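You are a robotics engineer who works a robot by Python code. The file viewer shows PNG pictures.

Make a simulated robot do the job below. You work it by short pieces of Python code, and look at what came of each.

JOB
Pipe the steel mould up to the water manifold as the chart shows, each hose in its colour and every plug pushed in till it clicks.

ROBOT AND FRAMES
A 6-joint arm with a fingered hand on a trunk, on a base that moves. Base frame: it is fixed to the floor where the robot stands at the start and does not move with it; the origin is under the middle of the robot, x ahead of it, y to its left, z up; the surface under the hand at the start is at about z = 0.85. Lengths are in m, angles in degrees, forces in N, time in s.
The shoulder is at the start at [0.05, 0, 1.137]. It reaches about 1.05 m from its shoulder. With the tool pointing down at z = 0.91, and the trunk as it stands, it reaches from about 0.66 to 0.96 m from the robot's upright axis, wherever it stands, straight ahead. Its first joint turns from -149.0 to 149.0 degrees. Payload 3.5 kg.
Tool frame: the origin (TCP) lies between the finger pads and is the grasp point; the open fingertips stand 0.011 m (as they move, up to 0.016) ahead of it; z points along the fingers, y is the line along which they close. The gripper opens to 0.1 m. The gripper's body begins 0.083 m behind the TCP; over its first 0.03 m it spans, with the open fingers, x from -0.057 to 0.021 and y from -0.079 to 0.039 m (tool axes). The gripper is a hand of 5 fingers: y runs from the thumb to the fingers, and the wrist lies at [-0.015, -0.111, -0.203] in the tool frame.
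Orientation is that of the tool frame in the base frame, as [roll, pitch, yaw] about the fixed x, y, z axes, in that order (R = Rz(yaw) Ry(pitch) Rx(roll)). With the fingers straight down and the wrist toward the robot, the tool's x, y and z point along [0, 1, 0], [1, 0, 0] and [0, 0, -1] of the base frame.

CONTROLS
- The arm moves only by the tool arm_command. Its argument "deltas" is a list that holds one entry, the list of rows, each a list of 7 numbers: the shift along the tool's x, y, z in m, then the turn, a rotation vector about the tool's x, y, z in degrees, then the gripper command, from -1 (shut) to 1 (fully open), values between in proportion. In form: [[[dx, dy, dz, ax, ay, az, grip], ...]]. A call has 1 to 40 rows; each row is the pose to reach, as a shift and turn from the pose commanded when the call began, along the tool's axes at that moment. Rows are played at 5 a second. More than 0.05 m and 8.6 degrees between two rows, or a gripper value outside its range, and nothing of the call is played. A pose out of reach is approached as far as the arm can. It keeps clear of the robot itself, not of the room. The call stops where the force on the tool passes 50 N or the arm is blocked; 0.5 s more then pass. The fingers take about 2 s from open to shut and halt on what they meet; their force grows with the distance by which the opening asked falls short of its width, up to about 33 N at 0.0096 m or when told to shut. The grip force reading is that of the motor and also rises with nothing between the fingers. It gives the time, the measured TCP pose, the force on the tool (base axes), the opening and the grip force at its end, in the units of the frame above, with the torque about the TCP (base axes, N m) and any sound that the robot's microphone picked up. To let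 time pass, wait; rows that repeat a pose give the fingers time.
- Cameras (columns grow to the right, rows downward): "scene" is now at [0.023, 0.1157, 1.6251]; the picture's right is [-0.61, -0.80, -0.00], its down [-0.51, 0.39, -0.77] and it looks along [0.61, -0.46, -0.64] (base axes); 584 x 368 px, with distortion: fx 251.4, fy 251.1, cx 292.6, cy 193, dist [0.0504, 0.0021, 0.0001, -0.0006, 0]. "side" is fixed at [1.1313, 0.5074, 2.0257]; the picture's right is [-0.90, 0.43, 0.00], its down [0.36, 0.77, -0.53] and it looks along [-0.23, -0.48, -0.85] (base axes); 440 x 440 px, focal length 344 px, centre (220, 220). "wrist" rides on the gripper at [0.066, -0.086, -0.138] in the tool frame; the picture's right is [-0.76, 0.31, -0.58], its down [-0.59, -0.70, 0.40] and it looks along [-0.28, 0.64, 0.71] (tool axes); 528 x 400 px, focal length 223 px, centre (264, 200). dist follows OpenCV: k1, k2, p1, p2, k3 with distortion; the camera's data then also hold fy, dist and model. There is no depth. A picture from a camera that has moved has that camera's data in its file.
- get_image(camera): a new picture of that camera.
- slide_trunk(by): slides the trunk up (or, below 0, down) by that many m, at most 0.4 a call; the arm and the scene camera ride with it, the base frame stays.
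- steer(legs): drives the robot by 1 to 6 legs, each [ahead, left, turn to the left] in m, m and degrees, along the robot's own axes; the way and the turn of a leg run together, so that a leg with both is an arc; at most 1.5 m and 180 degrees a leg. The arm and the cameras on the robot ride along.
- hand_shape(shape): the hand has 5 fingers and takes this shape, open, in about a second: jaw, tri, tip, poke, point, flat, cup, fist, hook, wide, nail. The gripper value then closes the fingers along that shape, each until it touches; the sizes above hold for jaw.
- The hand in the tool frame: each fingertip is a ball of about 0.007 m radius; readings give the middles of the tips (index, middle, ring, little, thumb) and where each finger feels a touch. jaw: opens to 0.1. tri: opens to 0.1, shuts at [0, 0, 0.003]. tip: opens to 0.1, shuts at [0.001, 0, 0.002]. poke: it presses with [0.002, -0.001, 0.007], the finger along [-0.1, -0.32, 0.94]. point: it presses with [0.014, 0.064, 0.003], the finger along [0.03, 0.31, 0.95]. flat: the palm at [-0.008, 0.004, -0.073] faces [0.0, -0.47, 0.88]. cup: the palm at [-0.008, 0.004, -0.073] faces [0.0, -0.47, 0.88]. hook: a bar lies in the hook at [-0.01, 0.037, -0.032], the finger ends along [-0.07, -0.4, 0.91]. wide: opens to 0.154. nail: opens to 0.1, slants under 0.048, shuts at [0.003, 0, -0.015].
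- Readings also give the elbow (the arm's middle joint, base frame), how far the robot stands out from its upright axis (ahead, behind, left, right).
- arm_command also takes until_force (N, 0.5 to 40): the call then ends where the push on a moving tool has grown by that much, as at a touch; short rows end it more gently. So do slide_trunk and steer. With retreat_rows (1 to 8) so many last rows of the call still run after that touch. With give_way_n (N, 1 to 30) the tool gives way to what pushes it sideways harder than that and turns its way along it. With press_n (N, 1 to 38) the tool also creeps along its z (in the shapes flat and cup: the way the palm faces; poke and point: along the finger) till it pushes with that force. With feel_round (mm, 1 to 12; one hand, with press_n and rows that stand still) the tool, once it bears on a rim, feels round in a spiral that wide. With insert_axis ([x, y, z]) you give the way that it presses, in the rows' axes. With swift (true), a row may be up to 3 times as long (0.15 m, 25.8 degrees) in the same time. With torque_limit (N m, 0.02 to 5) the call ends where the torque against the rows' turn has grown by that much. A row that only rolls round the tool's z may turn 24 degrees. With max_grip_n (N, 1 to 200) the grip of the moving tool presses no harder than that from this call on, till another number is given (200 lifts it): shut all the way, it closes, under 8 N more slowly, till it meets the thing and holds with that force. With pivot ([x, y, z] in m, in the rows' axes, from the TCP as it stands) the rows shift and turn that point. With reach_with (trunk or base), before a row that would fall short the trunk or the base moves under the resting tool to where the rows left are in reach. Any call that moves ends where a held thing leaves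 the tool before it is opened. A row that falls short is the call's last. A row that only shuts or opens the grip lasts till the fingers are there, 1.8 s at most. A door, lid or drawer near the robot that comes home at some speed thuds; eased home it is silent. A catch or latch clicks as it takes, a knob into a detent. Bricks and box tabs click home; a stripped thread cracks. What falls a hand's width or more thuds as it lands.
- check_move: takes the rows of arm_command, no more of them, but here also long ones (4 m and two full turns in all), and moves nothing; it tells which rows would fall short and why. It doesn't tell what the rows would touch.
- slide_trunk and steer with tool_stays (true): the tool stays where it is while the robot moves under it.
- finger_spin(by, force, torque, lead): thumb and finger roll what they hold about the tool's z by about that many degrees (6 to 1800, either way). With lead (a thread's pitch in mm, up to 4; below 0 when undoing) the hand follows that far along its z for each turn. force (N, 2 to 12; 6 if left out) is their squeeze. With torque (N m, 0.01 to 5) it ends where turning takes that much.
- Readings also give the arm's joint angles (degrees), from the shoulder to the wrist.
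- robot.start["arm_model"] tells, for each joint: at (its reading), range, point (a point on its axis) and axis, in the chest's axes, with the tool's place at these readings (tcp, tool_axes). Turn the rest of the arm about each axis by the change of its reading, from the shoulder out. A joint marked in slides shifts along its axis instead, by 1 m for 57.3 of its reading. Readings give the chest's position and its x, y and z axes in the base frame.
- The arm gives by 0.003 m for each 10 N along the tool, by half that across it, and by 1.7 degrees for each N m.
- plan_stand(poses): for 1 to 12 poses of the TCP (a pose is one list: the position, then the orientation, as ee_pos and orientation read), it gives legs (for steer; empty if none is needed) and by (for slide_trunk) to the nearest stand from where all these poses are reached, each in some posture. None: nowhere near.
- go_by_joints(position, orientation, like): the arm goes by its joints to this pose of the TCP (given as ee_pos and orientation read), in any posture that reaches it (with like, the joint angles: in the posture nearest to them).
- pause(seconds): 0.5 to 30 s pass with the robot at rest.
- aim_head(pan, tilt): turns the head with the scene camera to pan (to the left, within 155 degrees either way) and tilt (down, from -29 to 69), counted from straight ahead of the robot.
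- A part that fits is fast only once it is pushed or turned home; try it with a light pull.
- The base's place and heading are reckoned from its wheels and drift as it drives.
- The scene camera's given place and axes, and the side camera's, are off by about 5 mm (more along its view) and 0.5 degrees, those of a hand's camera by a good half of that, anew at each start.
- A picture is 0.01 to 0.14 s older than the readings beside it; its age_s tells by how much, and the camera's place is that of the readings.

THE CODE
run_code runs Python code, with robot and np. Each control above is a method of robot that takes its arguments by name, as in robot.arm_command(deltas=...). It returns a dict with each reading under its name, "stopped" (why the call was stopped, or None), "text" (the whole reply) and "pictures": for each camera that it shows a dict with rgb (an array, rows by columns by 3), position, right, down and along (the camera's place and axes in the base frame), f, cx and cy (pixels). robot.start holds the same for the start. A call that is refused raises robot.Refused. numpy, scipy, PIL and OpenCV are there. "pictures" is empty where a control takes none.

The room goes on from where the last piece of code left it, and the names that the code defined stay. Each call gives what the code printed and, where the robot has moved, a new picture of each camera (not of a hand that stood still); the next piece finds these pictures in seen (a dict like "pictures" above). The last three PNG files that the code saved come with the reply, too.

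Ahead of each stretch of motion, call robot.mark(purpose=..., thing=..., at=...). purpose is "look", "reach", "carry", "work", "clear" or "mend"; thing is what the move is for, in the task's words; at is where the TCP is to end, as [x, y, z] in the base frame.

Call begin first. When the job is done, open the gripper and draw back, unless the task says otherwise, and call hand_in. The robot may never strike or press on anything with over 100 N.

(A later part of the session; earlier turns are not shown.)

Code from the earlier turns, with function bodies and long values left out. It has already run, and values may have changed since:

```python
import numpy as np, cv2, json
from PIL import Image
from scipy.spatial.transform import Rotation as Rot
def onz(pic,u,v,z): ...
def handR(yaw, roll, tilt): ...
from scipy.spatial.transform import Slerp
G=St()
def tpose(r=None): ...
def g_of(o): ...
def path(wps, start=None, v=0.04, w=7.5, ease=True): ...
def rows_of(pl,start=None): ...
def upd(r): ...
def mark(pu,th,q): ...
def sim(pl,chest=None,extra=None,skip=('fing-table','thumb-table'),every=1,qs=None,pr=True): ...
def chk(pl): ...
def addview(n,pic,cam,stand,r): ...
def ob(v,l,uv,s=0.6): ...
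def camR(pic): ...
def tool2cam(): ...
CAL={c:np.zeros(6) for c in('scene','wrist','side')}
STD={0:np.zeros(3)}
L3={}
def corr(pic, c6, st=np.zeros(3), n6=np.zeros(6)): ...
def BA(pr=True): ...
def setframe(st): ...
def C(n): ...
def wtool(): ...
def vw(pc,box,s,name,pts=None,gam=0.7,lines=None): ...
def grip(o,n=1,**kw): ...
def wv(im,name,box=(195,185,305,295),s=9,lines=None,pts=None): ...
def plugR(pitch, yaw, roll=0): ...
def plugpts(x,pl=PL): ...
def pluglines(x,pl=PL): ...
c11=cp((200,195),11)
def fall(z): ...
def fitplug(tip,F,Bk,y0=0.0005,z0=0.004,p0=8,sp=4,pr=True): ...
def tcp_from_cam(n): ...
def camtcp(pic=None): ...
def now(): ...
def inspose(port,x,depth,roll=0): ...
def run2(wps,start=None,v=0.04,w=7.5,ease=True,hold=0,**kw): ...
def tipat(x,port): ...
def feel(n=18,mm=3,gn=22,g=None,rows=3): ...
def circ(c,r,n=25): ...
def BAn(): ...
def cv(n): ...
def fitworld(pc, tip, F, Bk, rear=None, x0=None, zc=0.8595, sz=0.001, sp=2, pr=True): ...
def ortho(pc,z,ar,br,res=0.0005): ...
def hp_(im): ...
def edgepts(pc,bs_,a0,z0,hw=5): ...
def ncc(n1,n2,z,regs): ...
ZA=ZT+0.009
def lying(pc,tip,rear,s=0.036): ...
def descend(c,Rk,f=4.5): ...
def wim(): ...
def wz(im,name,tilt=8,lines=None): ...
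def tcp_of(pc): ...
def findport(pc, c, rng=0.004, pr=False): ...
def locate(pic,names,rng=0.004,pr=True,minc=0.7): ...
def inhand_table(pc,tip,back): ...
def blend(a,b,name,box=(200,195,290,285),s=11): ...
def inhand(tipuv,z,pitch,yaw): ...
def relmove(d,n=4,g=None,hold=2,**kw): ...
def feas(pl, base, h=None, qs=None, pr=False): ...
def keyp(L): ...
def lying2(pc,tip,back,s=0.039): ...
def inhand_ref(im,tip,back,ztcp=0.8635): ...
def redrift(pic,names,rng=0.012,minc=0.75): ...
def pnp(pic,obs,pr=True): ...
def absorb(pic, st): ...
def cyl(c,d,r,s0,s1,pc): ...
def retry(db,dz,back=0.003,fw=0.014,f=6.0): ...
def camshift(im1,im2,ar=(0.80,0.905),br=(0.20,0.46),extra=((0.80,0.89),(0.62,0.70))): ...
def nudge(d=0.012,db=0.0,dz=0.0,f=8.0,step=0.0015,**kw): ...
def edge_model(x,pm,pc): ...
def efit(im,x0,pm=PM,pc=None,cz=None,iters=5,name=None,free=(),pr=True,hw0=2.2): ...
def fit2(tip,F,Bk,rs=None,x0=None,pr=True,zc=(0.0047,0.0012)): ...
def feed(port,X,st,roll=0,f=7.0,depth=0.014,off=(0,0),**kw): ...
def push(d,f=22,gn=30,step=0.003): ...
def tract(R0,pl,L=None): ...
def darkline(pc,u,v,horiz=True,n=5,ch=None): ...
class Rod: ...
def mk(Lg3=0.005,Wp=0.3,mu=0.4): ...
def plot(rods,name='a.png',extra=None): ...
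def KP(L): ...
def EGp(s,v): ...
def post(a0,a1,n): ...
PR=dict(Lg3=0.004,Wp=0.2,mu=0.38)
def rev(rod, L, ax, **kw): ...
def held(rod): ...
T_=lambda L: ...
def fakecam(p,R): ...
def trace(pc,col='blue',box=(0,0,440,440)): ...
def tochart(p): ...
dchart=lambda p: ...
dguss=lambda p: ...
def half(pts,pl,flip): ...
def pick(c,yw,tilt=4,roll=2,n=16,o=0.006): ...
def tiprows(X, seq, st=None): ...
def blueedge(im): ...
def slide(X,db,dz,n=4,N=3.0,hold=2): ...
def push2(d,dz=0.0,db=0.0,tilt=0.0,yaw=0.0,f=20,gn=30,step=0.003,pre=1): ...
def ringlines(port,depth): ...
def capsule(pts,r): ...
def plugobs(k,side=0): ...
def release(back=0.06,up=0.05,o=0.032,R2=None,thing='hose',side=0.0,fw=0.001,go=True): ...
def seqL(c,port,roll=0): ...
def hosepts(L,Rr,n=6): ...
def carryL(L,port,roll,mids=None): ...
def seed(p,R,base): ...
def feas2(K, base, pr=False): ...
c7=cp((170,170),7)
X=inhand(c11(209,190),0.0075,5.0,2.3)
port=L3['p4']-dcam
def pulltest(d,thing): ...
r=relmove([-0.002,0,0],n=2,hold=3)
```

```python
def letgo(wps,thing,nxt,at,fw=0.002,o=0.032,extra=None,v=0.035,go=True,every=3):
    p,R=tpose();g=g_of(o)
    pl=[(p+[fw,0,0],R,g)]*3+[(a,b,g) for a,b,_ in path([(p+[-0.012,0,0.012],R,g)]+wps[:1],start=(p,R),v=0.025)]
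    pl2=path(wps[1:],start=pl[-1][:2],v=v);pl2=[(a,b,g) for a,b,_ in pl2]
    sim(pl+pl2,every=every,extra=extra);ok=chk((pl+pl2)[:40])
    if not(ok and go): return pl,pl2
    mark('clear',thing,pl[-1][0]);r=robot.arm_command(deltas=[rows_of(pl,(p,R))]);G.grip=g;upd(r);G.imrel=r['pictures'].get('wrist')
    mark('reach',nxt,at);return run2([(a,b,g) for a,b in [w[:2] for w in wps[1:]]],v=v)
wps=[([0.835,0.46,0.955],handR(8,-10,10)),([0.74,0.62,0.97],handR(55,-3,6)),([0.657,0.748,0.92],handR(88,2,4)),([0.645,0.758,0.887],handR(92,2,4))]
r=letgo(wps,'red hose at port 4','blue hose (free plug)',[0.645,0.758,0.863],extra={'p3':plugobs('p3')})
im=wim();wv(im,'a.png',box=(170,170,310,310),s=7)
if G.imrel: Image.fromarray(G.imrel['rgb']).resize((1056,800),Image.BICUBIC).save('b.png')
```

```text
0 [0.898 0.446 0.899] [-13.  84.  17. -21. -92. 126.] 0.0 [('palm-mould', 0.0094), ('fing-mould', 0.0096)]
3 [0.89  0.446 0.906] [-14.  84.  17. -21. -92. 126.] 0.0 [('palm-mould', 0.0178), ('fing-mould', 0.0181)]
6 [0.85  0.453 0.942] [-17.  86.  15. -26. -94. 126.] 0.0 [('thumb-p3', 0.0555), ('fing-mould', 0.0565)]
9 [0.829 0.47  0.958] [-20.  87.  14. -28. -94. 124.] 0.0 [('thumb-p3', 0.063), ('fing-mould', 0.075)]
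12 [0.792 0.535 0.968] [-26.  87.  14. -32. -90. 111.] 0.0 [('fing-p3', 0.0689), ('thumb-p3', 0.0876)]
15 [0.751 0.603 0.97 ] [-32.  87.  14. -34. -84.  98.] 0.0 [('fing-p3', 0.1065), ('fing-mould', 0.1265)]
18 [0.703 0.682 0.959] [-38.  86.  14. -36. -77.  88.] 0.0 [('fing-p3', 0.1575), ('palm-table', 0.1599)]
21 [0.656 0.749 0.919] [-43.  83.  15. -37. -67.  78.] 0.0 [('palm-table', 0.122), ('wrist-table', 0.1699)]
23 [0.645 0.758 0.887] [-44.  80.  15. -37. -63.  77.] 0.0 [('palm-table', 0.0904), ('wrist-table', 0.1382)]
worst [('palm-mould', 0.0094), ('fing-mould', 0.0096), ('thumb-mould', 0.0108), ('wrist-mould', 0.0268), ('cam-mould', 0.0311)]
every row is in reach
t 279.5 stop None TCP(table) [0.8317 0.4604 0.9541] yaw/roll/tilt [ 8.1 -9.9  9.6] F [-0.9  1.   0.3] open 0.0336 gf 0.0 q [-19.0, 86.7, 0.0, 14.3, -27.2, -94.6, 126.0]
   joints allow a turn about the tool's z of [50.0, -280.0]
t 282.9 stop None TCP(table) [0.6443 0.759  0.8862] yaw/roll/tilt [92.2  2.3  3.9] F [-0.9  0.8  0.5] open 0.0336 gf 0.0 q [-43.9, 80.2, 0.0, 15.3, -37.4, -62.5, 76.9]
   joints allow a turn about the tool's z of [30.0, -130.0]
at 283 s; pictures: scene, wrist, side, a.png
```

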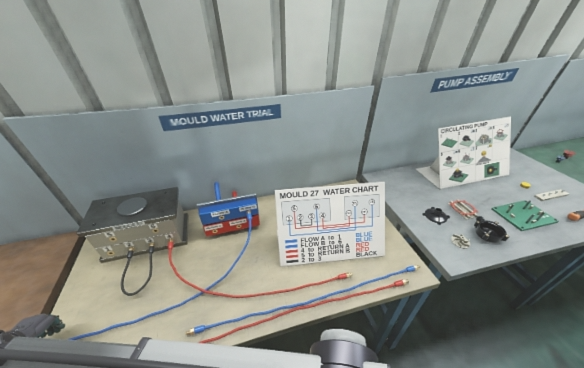

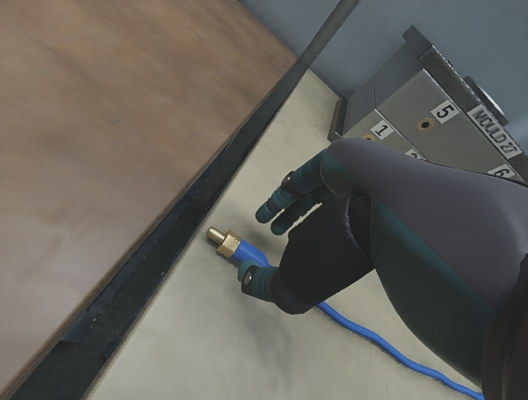

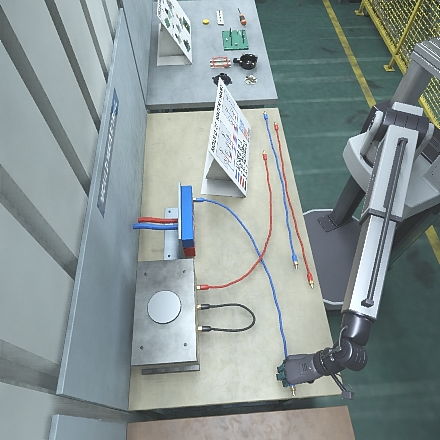

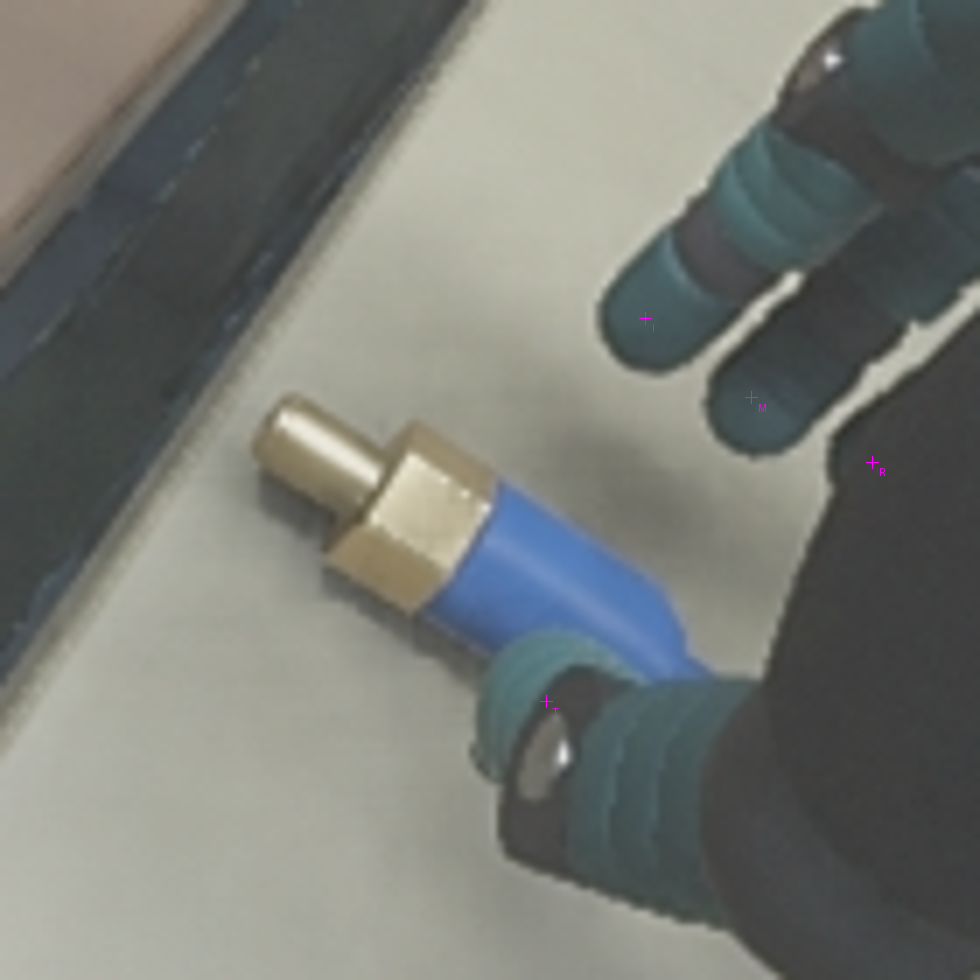

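```python
pc=corr(im,CAL['wrist'],STD[G.stand])
c,yw=lying2(pc,c7(270,420),c7(461,548),s=0.038);print(onz(pc,*c7(672,660),ZA),now()[0])
findport(pc,L3['p5'],0.006,True)
c=c+[0.0,0.0,0];yw=yw+0.5
assert 88<yw<96
mark('reach','blue hose (free plug)',[c[0],c[1],0.863])
im=pick(c,yw);rs=[G.r];im0=im
```

```text
tip [0.6416 0.7949 0.8592] len 0.0269 yaw 90.3 grip [0.6418 0.7564 0.8592]
[0.6453 0.7377 0.8592] [0.6436 0.7598 0.8861]
port [0.924 0.622 0.966] shift [-0.24 -0.84] ncc 0.98
worst [('palm-table', 0.0664), ('wrist-table', 0.1142), ('cam-table', 0.147), ('arm-table', 0.1803), ('fing-mould', 0.2321)]
t 284.8 stop stopped in row 6: the force on the tool changed by as much as was asked; the commanded pose now lies on the row's line, as far along as the tool got TCP(table) [0.643  0.7555 0.8615] yaw/roll/tilt [90.8  2.   4. ] F [-0.2  0.9  0.2] open 0.034 gf 0.1 q [-43.9, 78.5, 0.0, 15.5, -37.9, -62.1, 79.3]
   touch [None, None, None, None, [0.0021, -0.0252, 0.0121]]
   joints allow a turn about the tool's z of [30.0, -130.0]
   stopped in row 6 the force on the tool changed by as much as was asked; the commanded pose now lies on the row's line, as far along as the tool got
t 286.3 stop None TCP(table) [0.6444 0.7547 0.8618] yaw/roll/tilt [90.8  2.   3.9] F [ 0.2 -0.6  0.9] open 0.0136 gf 16.0 q [-43.9, 78.5, 0.0, 15.5, -38.0, -62.0, 79.3]
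   mean force [-0.18, 0.05, 0.97]
   touch [[0.006, 0.0094, 0.0043], [-0.0108, 0.0088, 0.0041], None, None, [-0.0003, -0.008, 0.0019]]
   joints allow a turn about the tool's z of [30.0, -130.0]
tips [[0.0045, 0.0148, 0.0038], [-0.0114, 0.0139, 0.0042], [-0.0283, 0.0093, 0.0016], [-0.0424, 0.0099, -0.0125], [0.0005, -0.0123, 0.002]]
[[0.006, 0.0094, 0.0043], [-0.0108, 0.0088, 0.0041], None, None, [-0.0003, -0.008, 0.0019]]
at 286 s; pictures: scene, wrist, side, a.png
```

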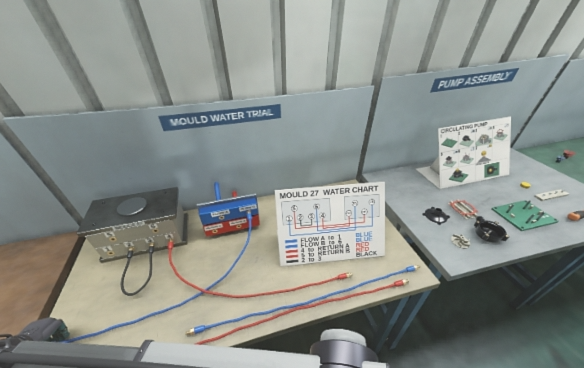

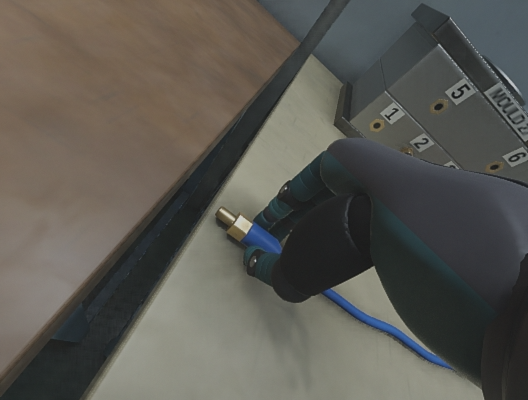

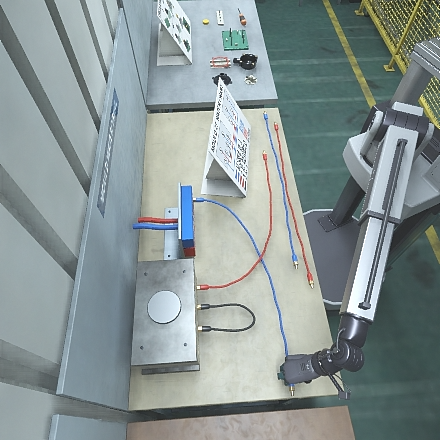

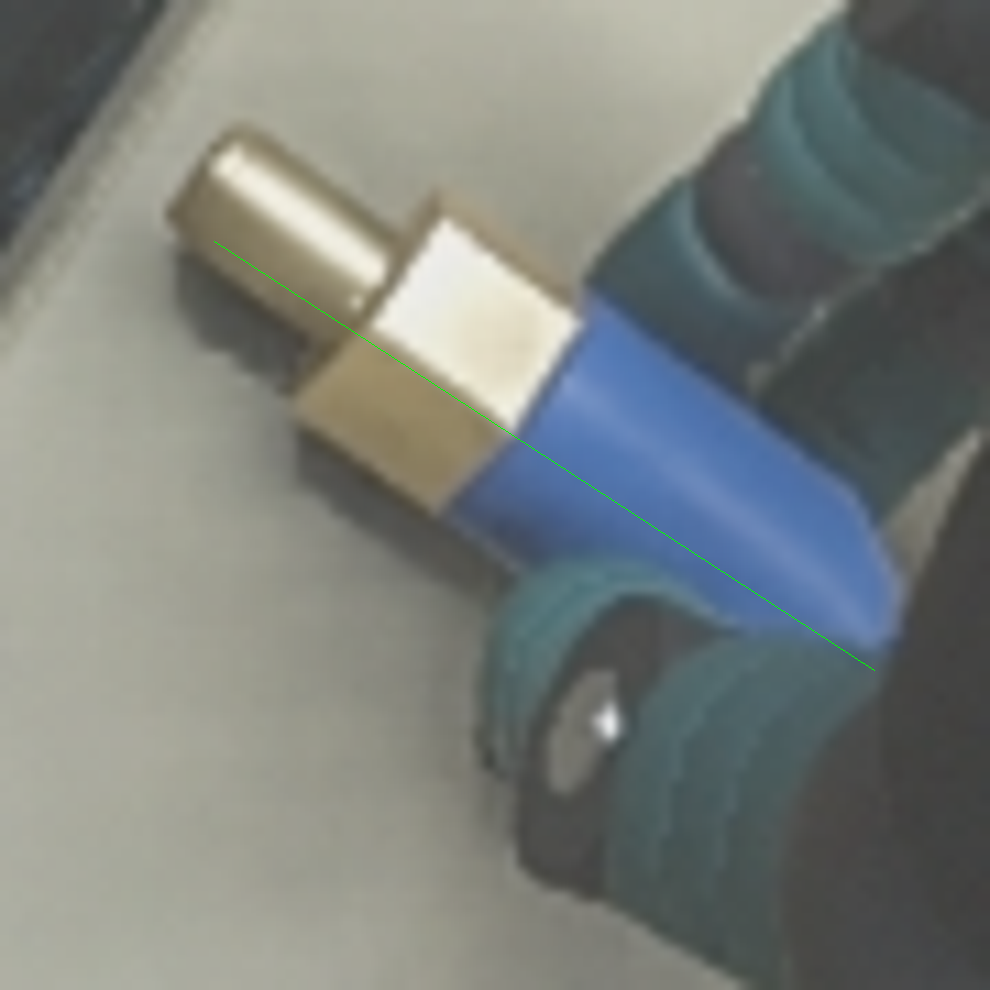

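```python
Xr=inhand_ref(im,c11(201,168),c11(517,398))
x=fit2(np.array(c11(201,168)),T_([(442,188),(447,217),(371,325),(295,410)]),T_([(587,290),(583,322),(514,432),(440,515)]),rs)
```

```text
in hand [0.0388 0.0045 0.0072 4.1058 3.3134 0.    ]
tip [0.0386 0.0044 0.0073] pitch,yaw,roll [ 6.   5.  46.6] centre [0.001  0.0032] cost 8.0 sig [0.0007 0.9775 0.6285]
at 286 s; pictures: none, as the robot has not moved
```

```python
sd=corr(seen['side'],CAL['side'])
FBt=np.array([0.9256,0.1245,0.9635])
def b1rod():
    pts=[[0.645,0.737,0.859],[0.652,0.60,0.854],[0.662,0.45,0.854],[0.682,0.32,0.856],[0.73,0.21,0.89],[0.80,0.145,0.94],FBt+[-0.043,0,0],FBt+[0.014,0,0]]
    r=Rod(pts,**PR);r.end=np.array([FBt+[-0.043,0,0],FBt+[0.014,0,0]]);return r
import copy
def trial(wps,rod,st,show=True):
    pl=[(st[0],st[1],0)]+path(wps,start=st,v=0.03,w=6);rod.follow([pl[0]]*2,pitch=4,sub=3);snaps=[];amin=9
    for i in range(1,len(pl)):
        rod.follow(pl[i-1:i+1],pitch=4,sub=1);lo=rod.X[rod.X[:,2]<0.88]
        if len(lo): amin=min(amin,lo[:,0].min())
        if i%4==0 or i==len(pl)-1: snaps.append(copy.deepcopy(rod));print(i,pl[i][0].round(3),'amin',rod.X[:,0].min().round(3),'zmax',rod.X[:,2].max().round(3),'M',rod.M.round(3))
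    print('amin low',amin);return snaps
st=now();ROLL=-15
wps=[([0.652,0.75,0.895],handR(87,2,8)),([0.73,0.68,0.96],handR(55,-3,12)),([0.79,0.55,0.985],handR(20,-11,14)),([0.835,0.483,0.970],handR(3,ROLL,14))]
sn=trial(wps,b1rod(),st);plot(sn)
```

```text
4 [0.68  0.73  0.928] amin 0.652 zmax 0.965 M [ 0.018 -0.006  0.005]
8 [0.735 0.673 0.963] amin 0.639 zmax 0.965 M [ 0.018 -0.015  0.004]
12 [0.77  0.593 0.982] amin 0.614 zmax 0.967 M [ 0.011 -0.021  0.003]
16 [0.818 0.507 0.978] amin 0.605 zmax 0.965 M [ 0.002 -0.022  0.   ]
18 [0.835 0.483 0.97 ] amin 0.606 zmax 0.965 M [ 0.    -0.021  0.001]
amin low 0.6053387149995412
at 286 s; pictures: a.png
```

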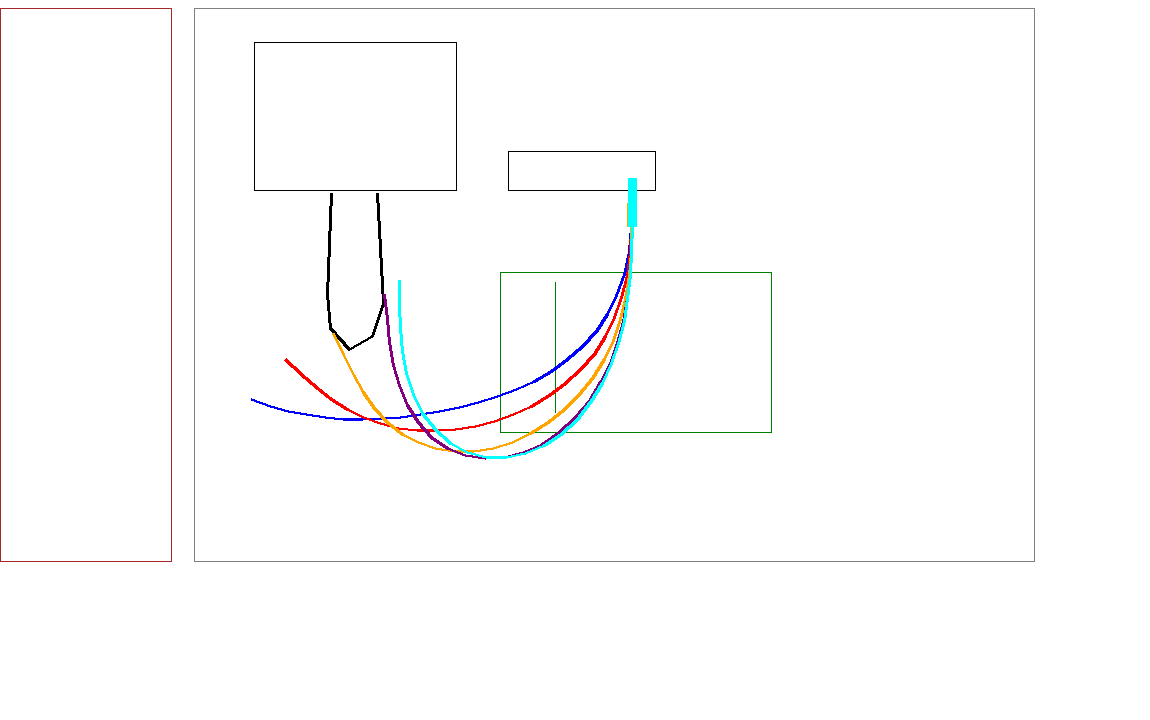

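```python
port=L3['p6'].copy();X=np.array([0.0388,0.0045,0.0072,4.5,3.5,0]);st=now()
pl=path(wps,start=st,v=0.03,w=6);pe,Re=inspose(port,X,0.014,ROLL)
full=pl+[(pe,Re,G.grip)];sim(full,every=4);ok=chk(full+[(pe+[0.012,0,0],Re,G.grip)])
if ok:
    mark('carry','blue hose plug to port 6',pe);r=run2(wps,start=st,v=0.03,w=6,hold=2);rs=[r];im=wim();wz(im,'a.png',tilt=5);blend(im0,im,'b.png')
```

```text
0 [0.646 0.754 0.877] [-44.  80.  15. -38. -62.  81.] 0.0 [('palm-table', 0.0791), ('wrist-table', 0.1275)]
4 [0.695 0.717 0.94 ] [-40.  84.  15. -37. -72.  94.] 0.0 [('palm-table', 0.1363), ('fing-mould', 0.1801)]
8 [0.744 0.655 0.968] [-35.  87.  15. -34. -82. 107.] 0.0 [('fing-mould', 0.1362), ('palm-mould', 0.1504)]
12 [0.779 0.571 0.984] [-28.  89.  14. -30. -90. 120.] 0.0 [('fing-mould', 0.1141), ('palm-mould', 0.1265)]
16 [0.829 0.491 0.973] [-20.  88.  14. -25. -93. 133.] 0.0 [('fing-mould', 0.0775), ('thumb-mould', 0.0837)]
18 [0.899 0.483 0.97 ] [-15.  89.  18. -21. -97. 124.] 0.0 [('fing-mould', 0.0086), ('thumb-mould', 0.0093)]
worst [('fing-mould', 0.0086), ('thumb-mould', 0.0093), ('palm-mould', 0.0096), ('wrist-mould', 0.0711), ('palm-table', 0.0791)]
every row is in reach
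t 290.4 stop None TCP(table) [0.834  0.4807 0.9701] yaw/roll/tilt [  2.8 -15.   13.8] F [0.  0.5 0.4] open 0.0124 gf 16.0 q [-19.6, 88.0, 0.0, 14.4, -24.7, -93.2, 134.3]
   mean force [-0.01, 0.0, -0.46]
   touch [[0.0061, 0.0109, 0.0032], [-0.0113, 0.0092, 0.0034], None, None, [0.0002, -0.0077, 0.002]]
   joints allow a turn about the tool's z of [40.0, -110.0]
at 290 s; pictures: scene, wrist, side, a.png, b.png
```

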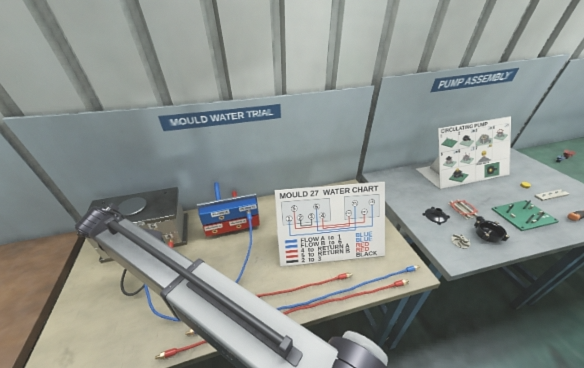

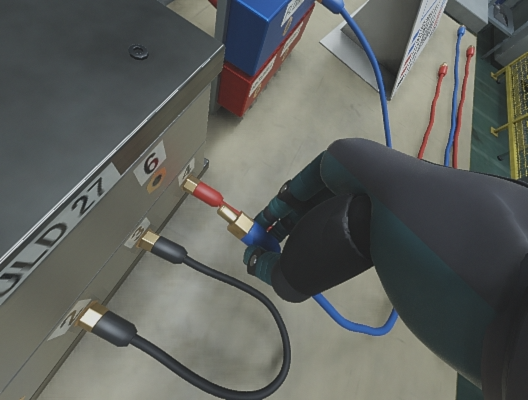

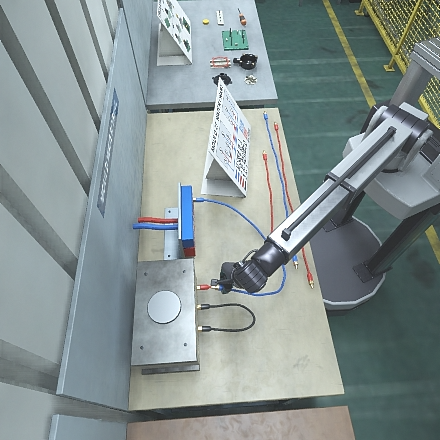

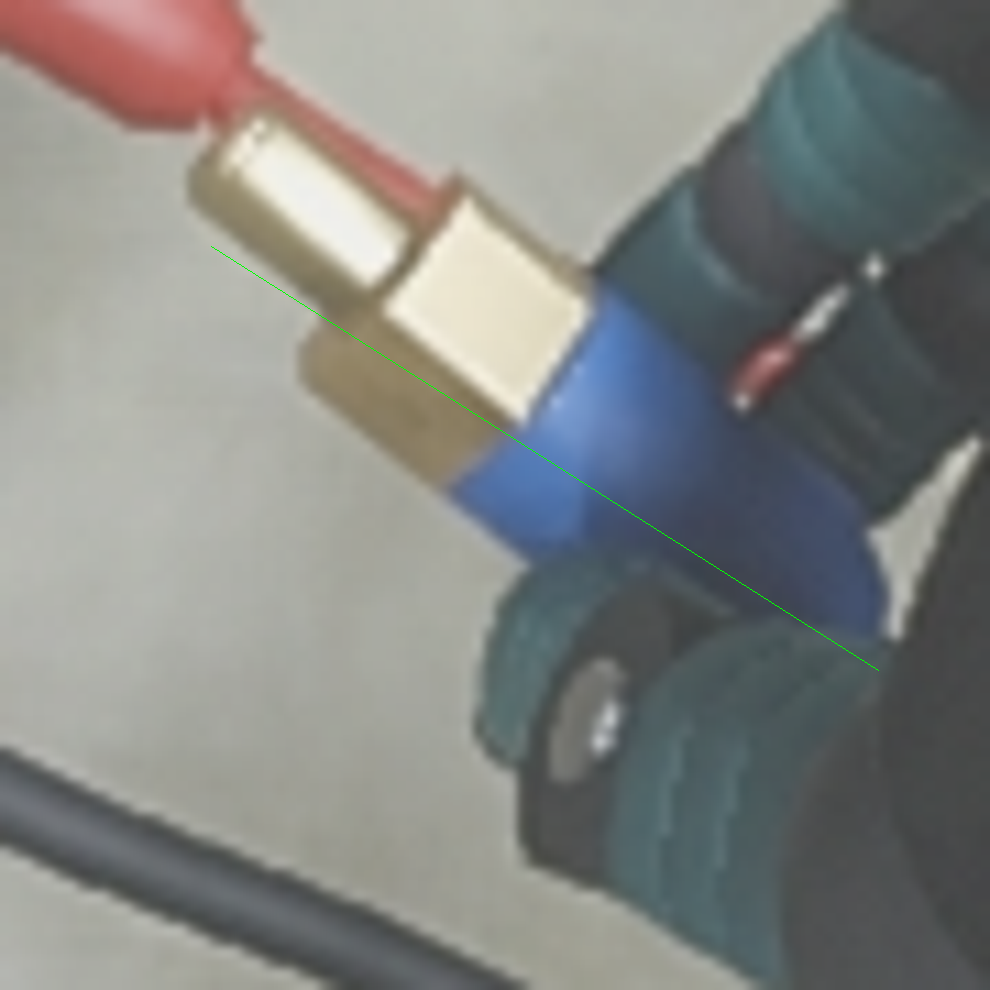

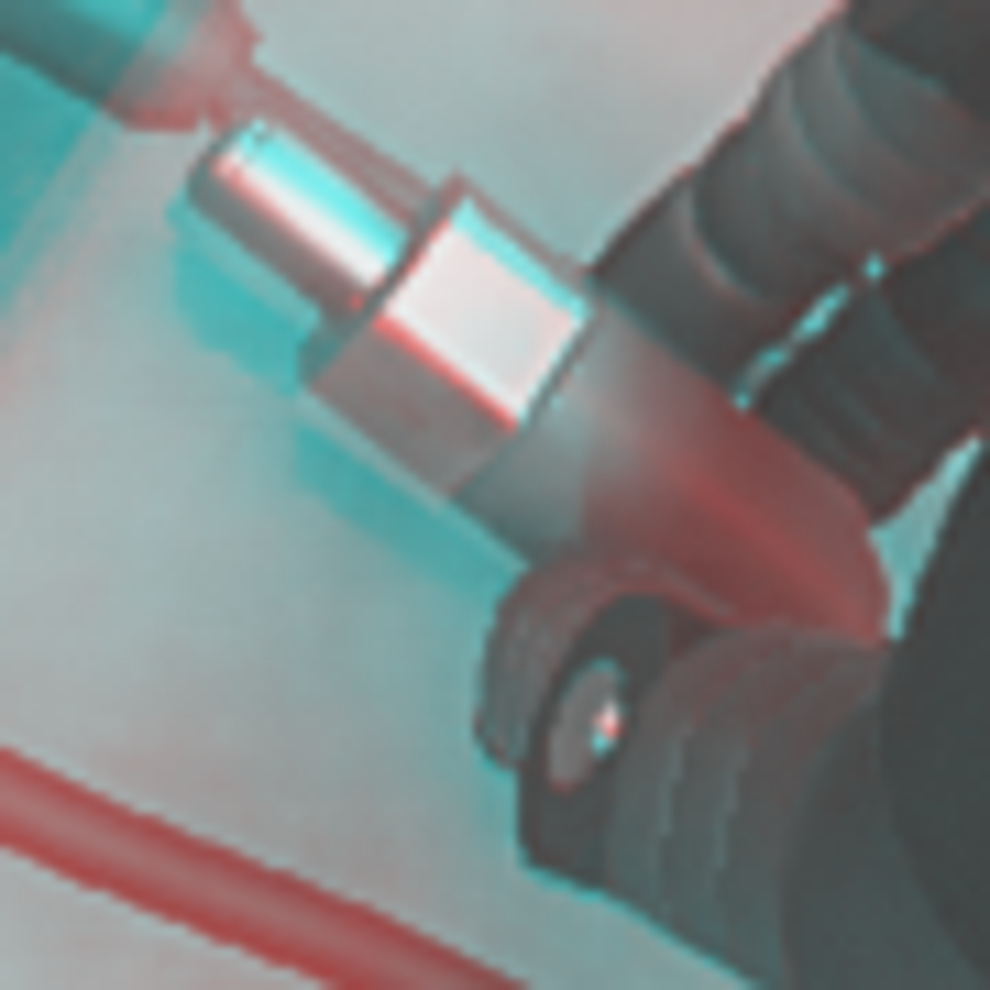

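```python
x=fit2(np.array(c11(222,141)),T_([(458,176),(468,197),(383,305),(298,375)]),T_([(594,278),(594,305),(527,427),(447,490)]),rs,zc=(0.0032,0.0010))
x2=fit2(np.array(c11(222,141)),T_([(458,176),(468,197),(383,305),(298,375)]),T_([(594,278),(594,305),(527,427),(447,490)]),None,zc=(0.0032,0.0010))
pc=locate(im,['p6'],minc=0.6);print(tcp_of(pc)[0],now()[0])
ln=[];
for k in('p2','p3','p4'): ln+=ringlines(L3[k],0.0135)[:2]
vw(pc,(60,140,230,350),5,'a.png',{k:L3[k] for k in('p4','p6','p3','p2')},lines=ln)
```

```text
tip [0.039  0.0059 0.0053] pitch,yaw,roll [  3.4   6.5 -13.5] centre [0.0015 0.003 ] cost 13.2 sig [0.0007 0.9714 0.6346]
tip [0.0388 0.0062 0.0057] pitch,yaw,roll [  3.4   6.5 -13.6] centre [0.0018 0.0034] cost 12.7 sig [0.0009 0.997  0.6737]
port [0.924 0.482 0.966] shift [-1.01  0.15] ncc 0.89
pnp shift mm [ 0.6 -0.1  0.3] deg [0.   0.01 0.  ] res [ 0. -0.]
[0.8349 0.4822 0.9695] [0.8354 0.4827 0.9695]
at 290 s; pictures: a.png
```

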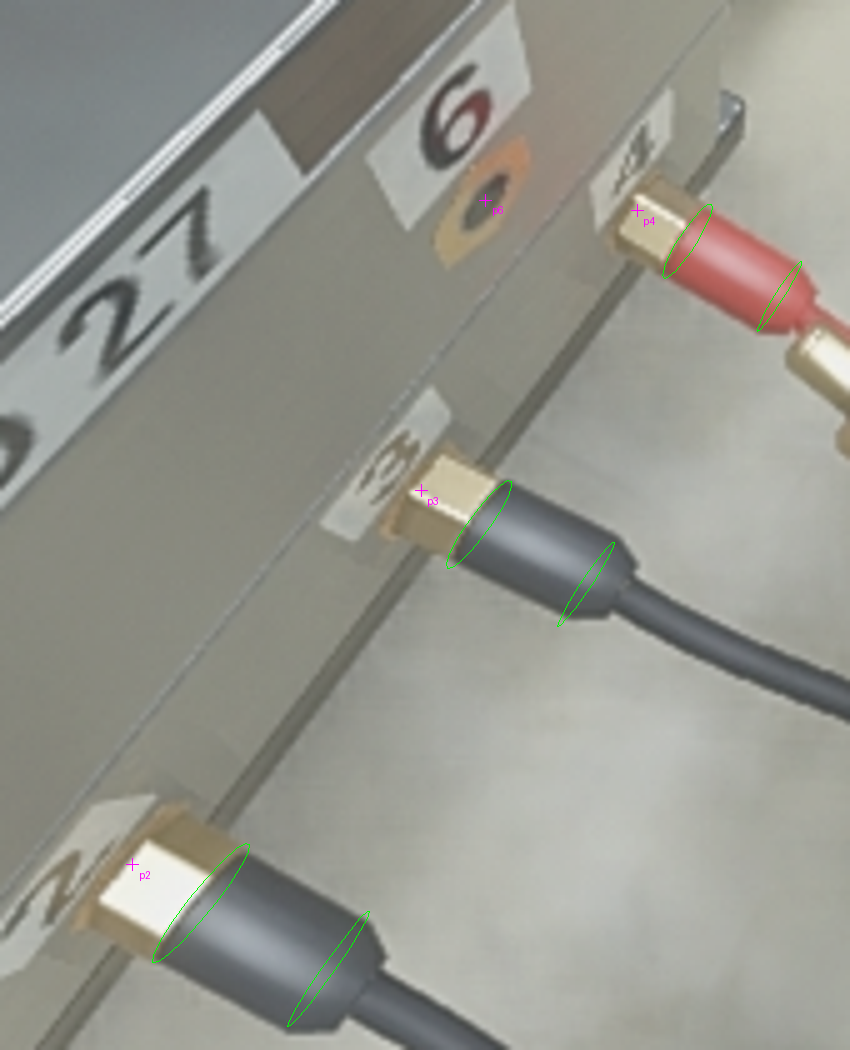

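```python
X=inhand(c11(222,141),0.0052,2.2,5.2)
dcam=tcp_of(pc)[0]-now()[0];ray_=L3['p6']-pc['position'];ray_/=np.linalg.norm(ray_);port=L3['p6']-dcam+0.002*ray_;print(ray_,port)
p1,R1=inspose(port,X,-0.011,ROLL);st=now()
pe,Re=inspose(port,X,0.015,ROLL);full=path([(p1,R1),(pe,Re)],start=st,v=0.012,w=4);sim(full,pr=False);chk(full+[(pe+[0.011,0,0],Re,G.grip)])
im1=im
r=run2([(p1,R1)],start=st,v=0.012,w=4,hold=2);rs=[r];tipat(X,port);im=wim();wz(im,'a.png',tilt=5);blend(im1,im,'b.png')
```

```text
in hand [0.0389 0.0059 0.0052 2.2    5.2    0.    ]
[ 0.3348 -0.2604 -0.9056] [0.9251 0.4817 0.9641]
worst [('palm-mould', 0.0037), ('fing-mould', 0.0043), ('thumb-mould', 0.0071), ('wrist-mould', 0.0658), ('cam-mould', 0.0913)]
every row is in reach
t 292.1 stop None TCP(table) [0.8748 0.4821 0.9681] yaw/roll/tilt [  5.3 -14.6   3.6] F [ 0.2 -0.3 -0.1] open 0.0124 gf 15.5 q [-16.2, 88.7, 0.0, 17.5, -20.4, -98.0, 122.8]
   mean force [-0.31, 0.41, -0.14]
   touch [[0.006, 0.0112, 0.0027], [-0.0109, 0.0088, 0.0044], None, None, [0.0004, -0.0071, 0.0023]]
   joints allow a turn about the tool's z of [20.0, -230.0]
tip-port (mm) [-12.4  -0.9  -0.3] axis [ 1.    -0.004  0.   ]
at 292 s; pictures: scene, wrist, side, a.png, b.png
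```

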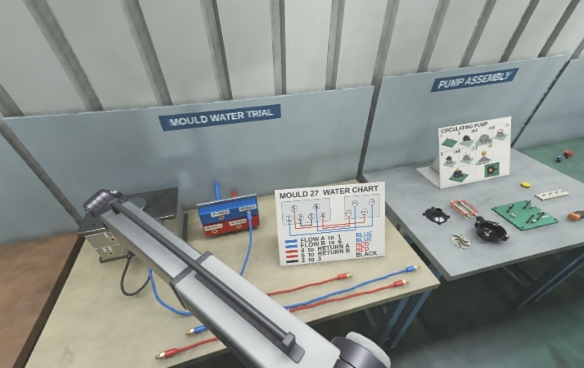

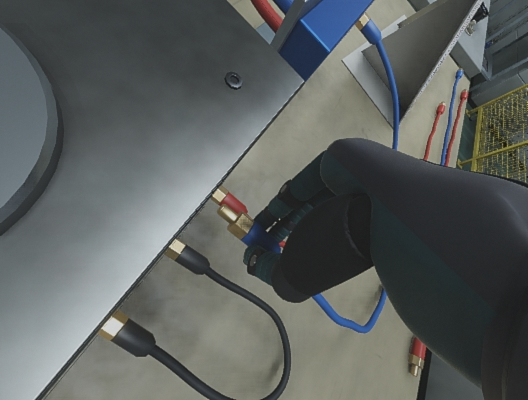

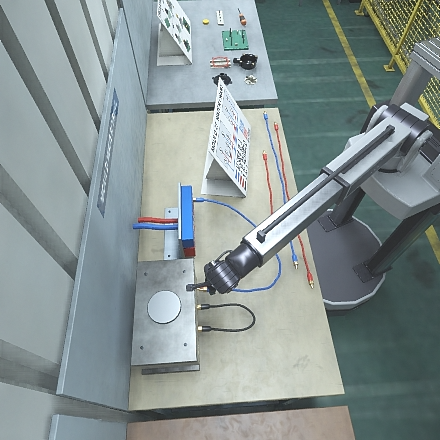

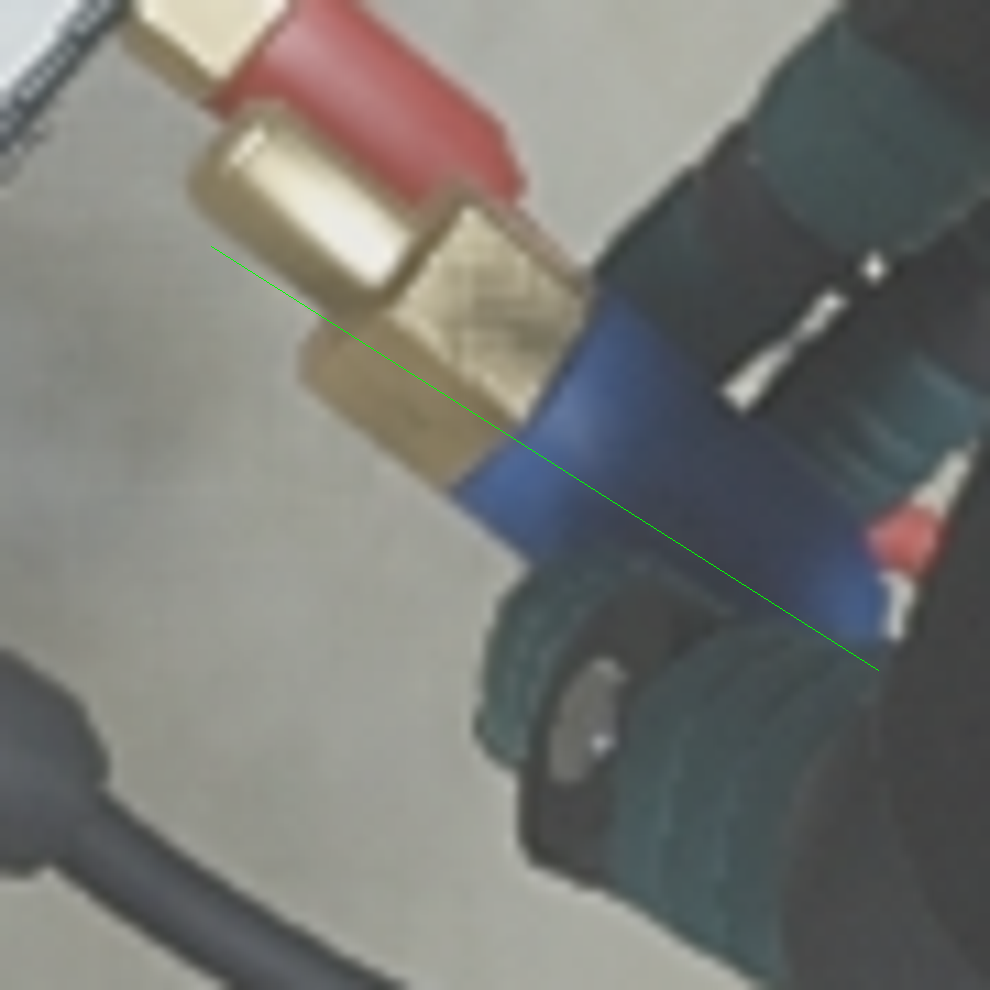

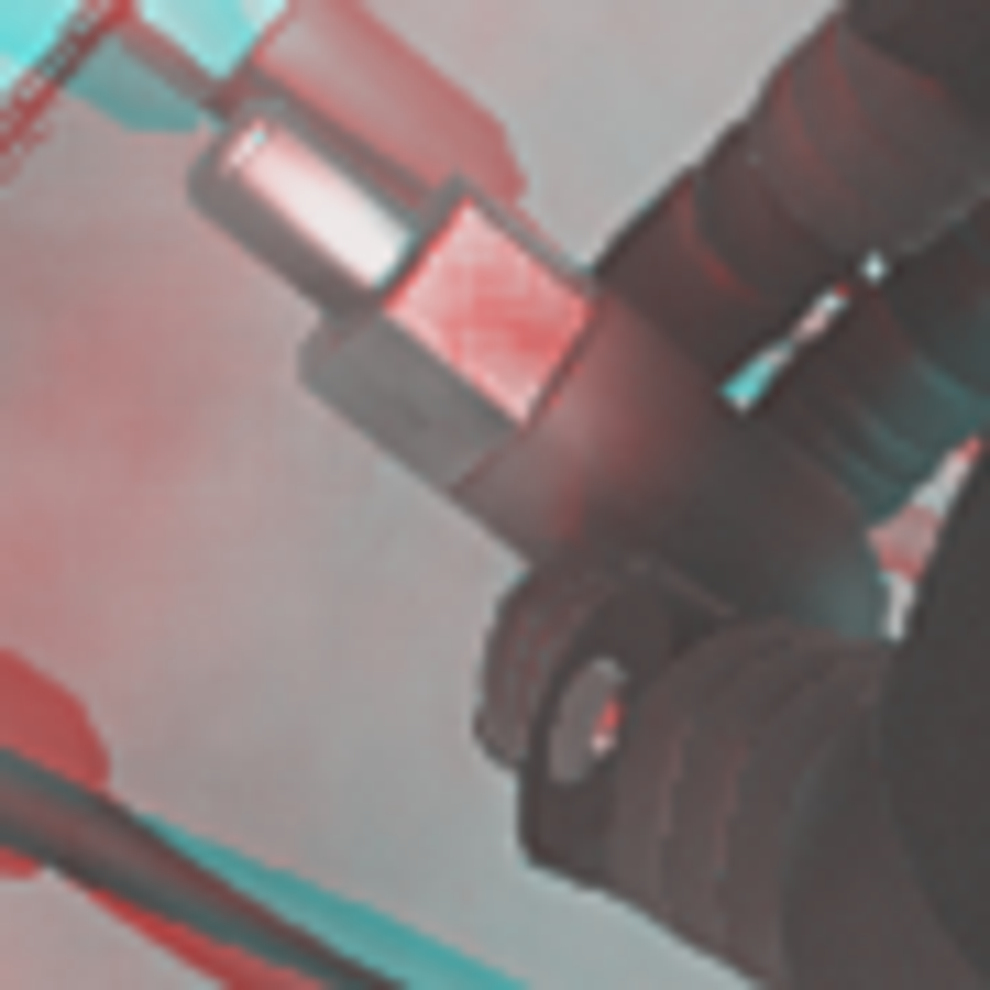

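```python
mark('work','blue hose plug into port 6',inspose(port,X,0.014,ROLL)[0])
def avgst(p1,R1):
    p,R=now();return (p+p1)/2,Slerp([0,1],Rot.from_matrix([R,R1]))(0.5).as_matrix()
im1=im;r=feed(port,X,avgst(p1,R1),roll=ROLL,f=5.0,depth=0.012);im=wim();blend(im1,im,'b.png')
```

```text
t 294.3 stop stopped in row 8: the force on the tool changed by as much as was asked; the commanded pose now lies on the row's line, as far along as the tool got TCP(table) [0.89   0.4834 0.9689] yaw/roll/tilt [  5.3 -14.6   3.6] F [ 2.9  0.  -0.7] open 0.0124 gf 16.1 q [-15.5, 88.6, 0.0, 18.3, -20.6, -97.7, 122.1]
   touch [[0.0056, 0.0114, 0.0027], [-0.0106, 0.0082, 0.0044], None, None, [0.0018, -0.0074, 0.0019]]
   joints allow a turn about the tool's z of [10.0, -220.0]
   stopped in row 8 the force on the tool changed by as much as was asked; the commanded pose now lies on the row's line, as far along as the tool got
rows 9
tip-port (mm) [ 4.3 -0.6 -1.4] axis [ 1.    -0.001  0.002]
at 294 s; pictures: scene, wrist, side, b.png
```

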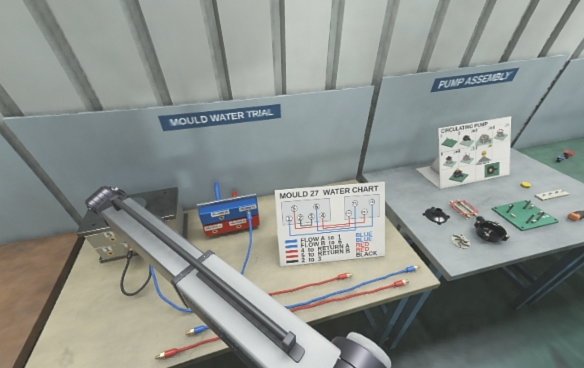

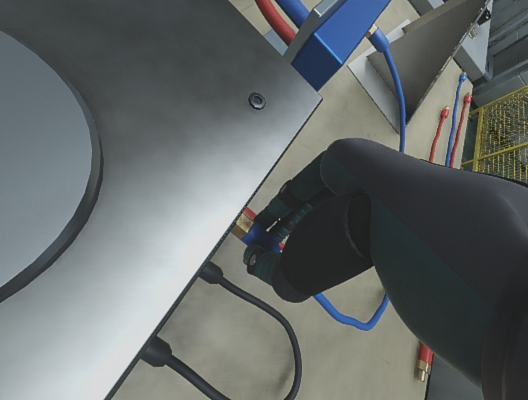

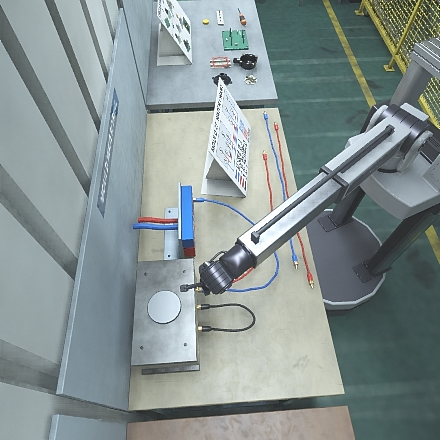

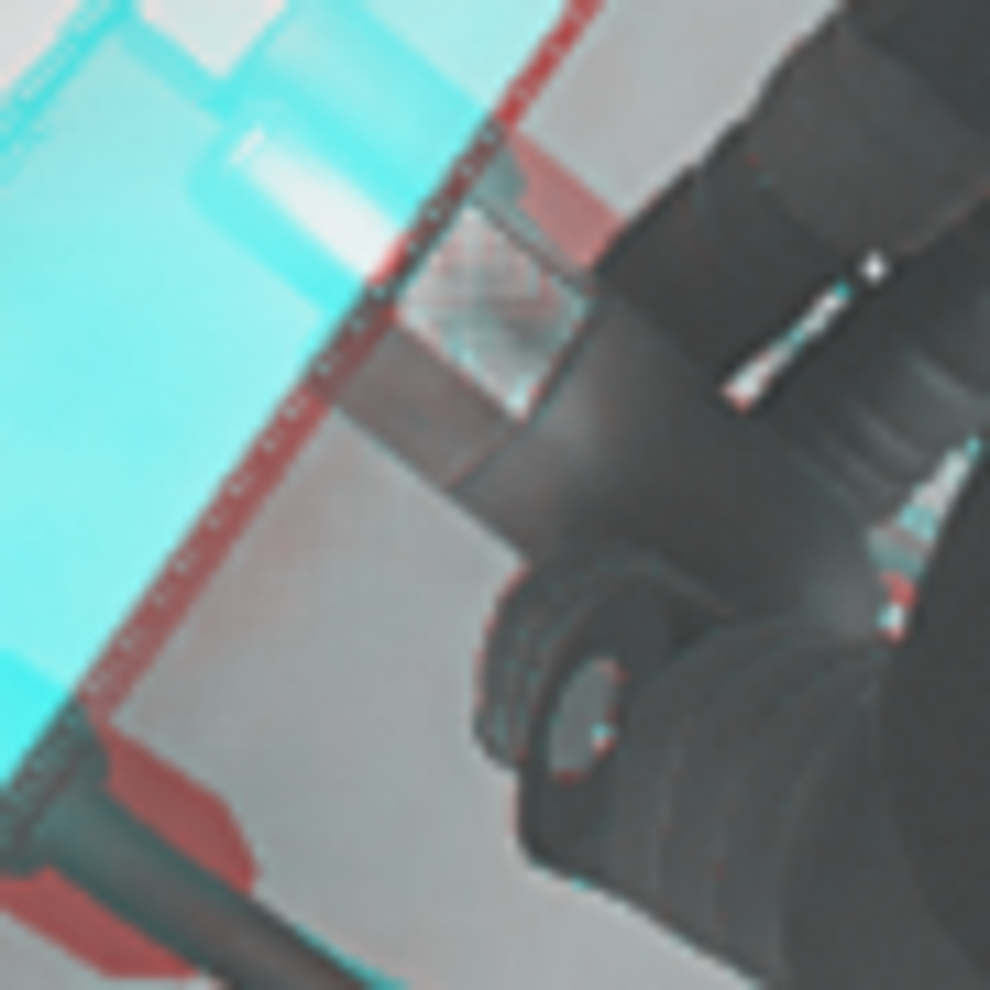

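```python
G.grip=g_of(0.001)
r=push2(0.018,0.0002,0.0,f=28,step=0.0022,pre=2)
if r.get('heard')=='snap' or 'snap' in r['text']:
    F=-(np.array(r['force'])@G.RT)[0];r=pulltest(0.0004*F+0.0047,'blue hose plug at port 6')
```

```text
t 296.8 stop None TCP(table) [0.8991 0.4811 0.9705] yaw/roll/tilt [  4.9 -14.7   2.8] F [-26.6  -5.2  -3.3] open 0.0072 gf 30.1 q [-14.9, 88.6, 0.0, 19.0, -20.2, -98.3, 121.4]
   touch [[0.0075, 0.0123, 0.0022], [-0.0109, 0.0104, 0.0049], None, None, [0.0009, -0.0061, 0.0024]]
   joints allow a turn about the tool's z of [0.0, -210.0]
   heard snap
tip-port (mm) [12.7 -0.   0.5] axis [ 1.    -0.005 -0.013]
t 298.2 stop None TCP(table) [0.8962 0.481  0.968 ] yaw/roll/tilt [  5.3 -14.8   3.7] F [8.1 0.5 0.3] open 0.0069 gf 29.9 q [-15.3, 88.7, 0.0, 18.5, -20.6, -97.6, 121.9]
   mean force [6.79, -0.76, 0.05]
   touch [[0.0098, 0.0125, 0.0025], [-0.0109, 0.0086, 0.0047], None, None, [0.0032, -0.0071, 0.0023]]
   joints allow a turn about the tool's z of [10.0, -220.0]
mean F [6.6 1.8 0. ]
tip-port (mm) [ 9.2 -0.7 -0.3] axis [ 1.    -0.001  0.001]
at 298 s; pictures: scene, wrist, side
```

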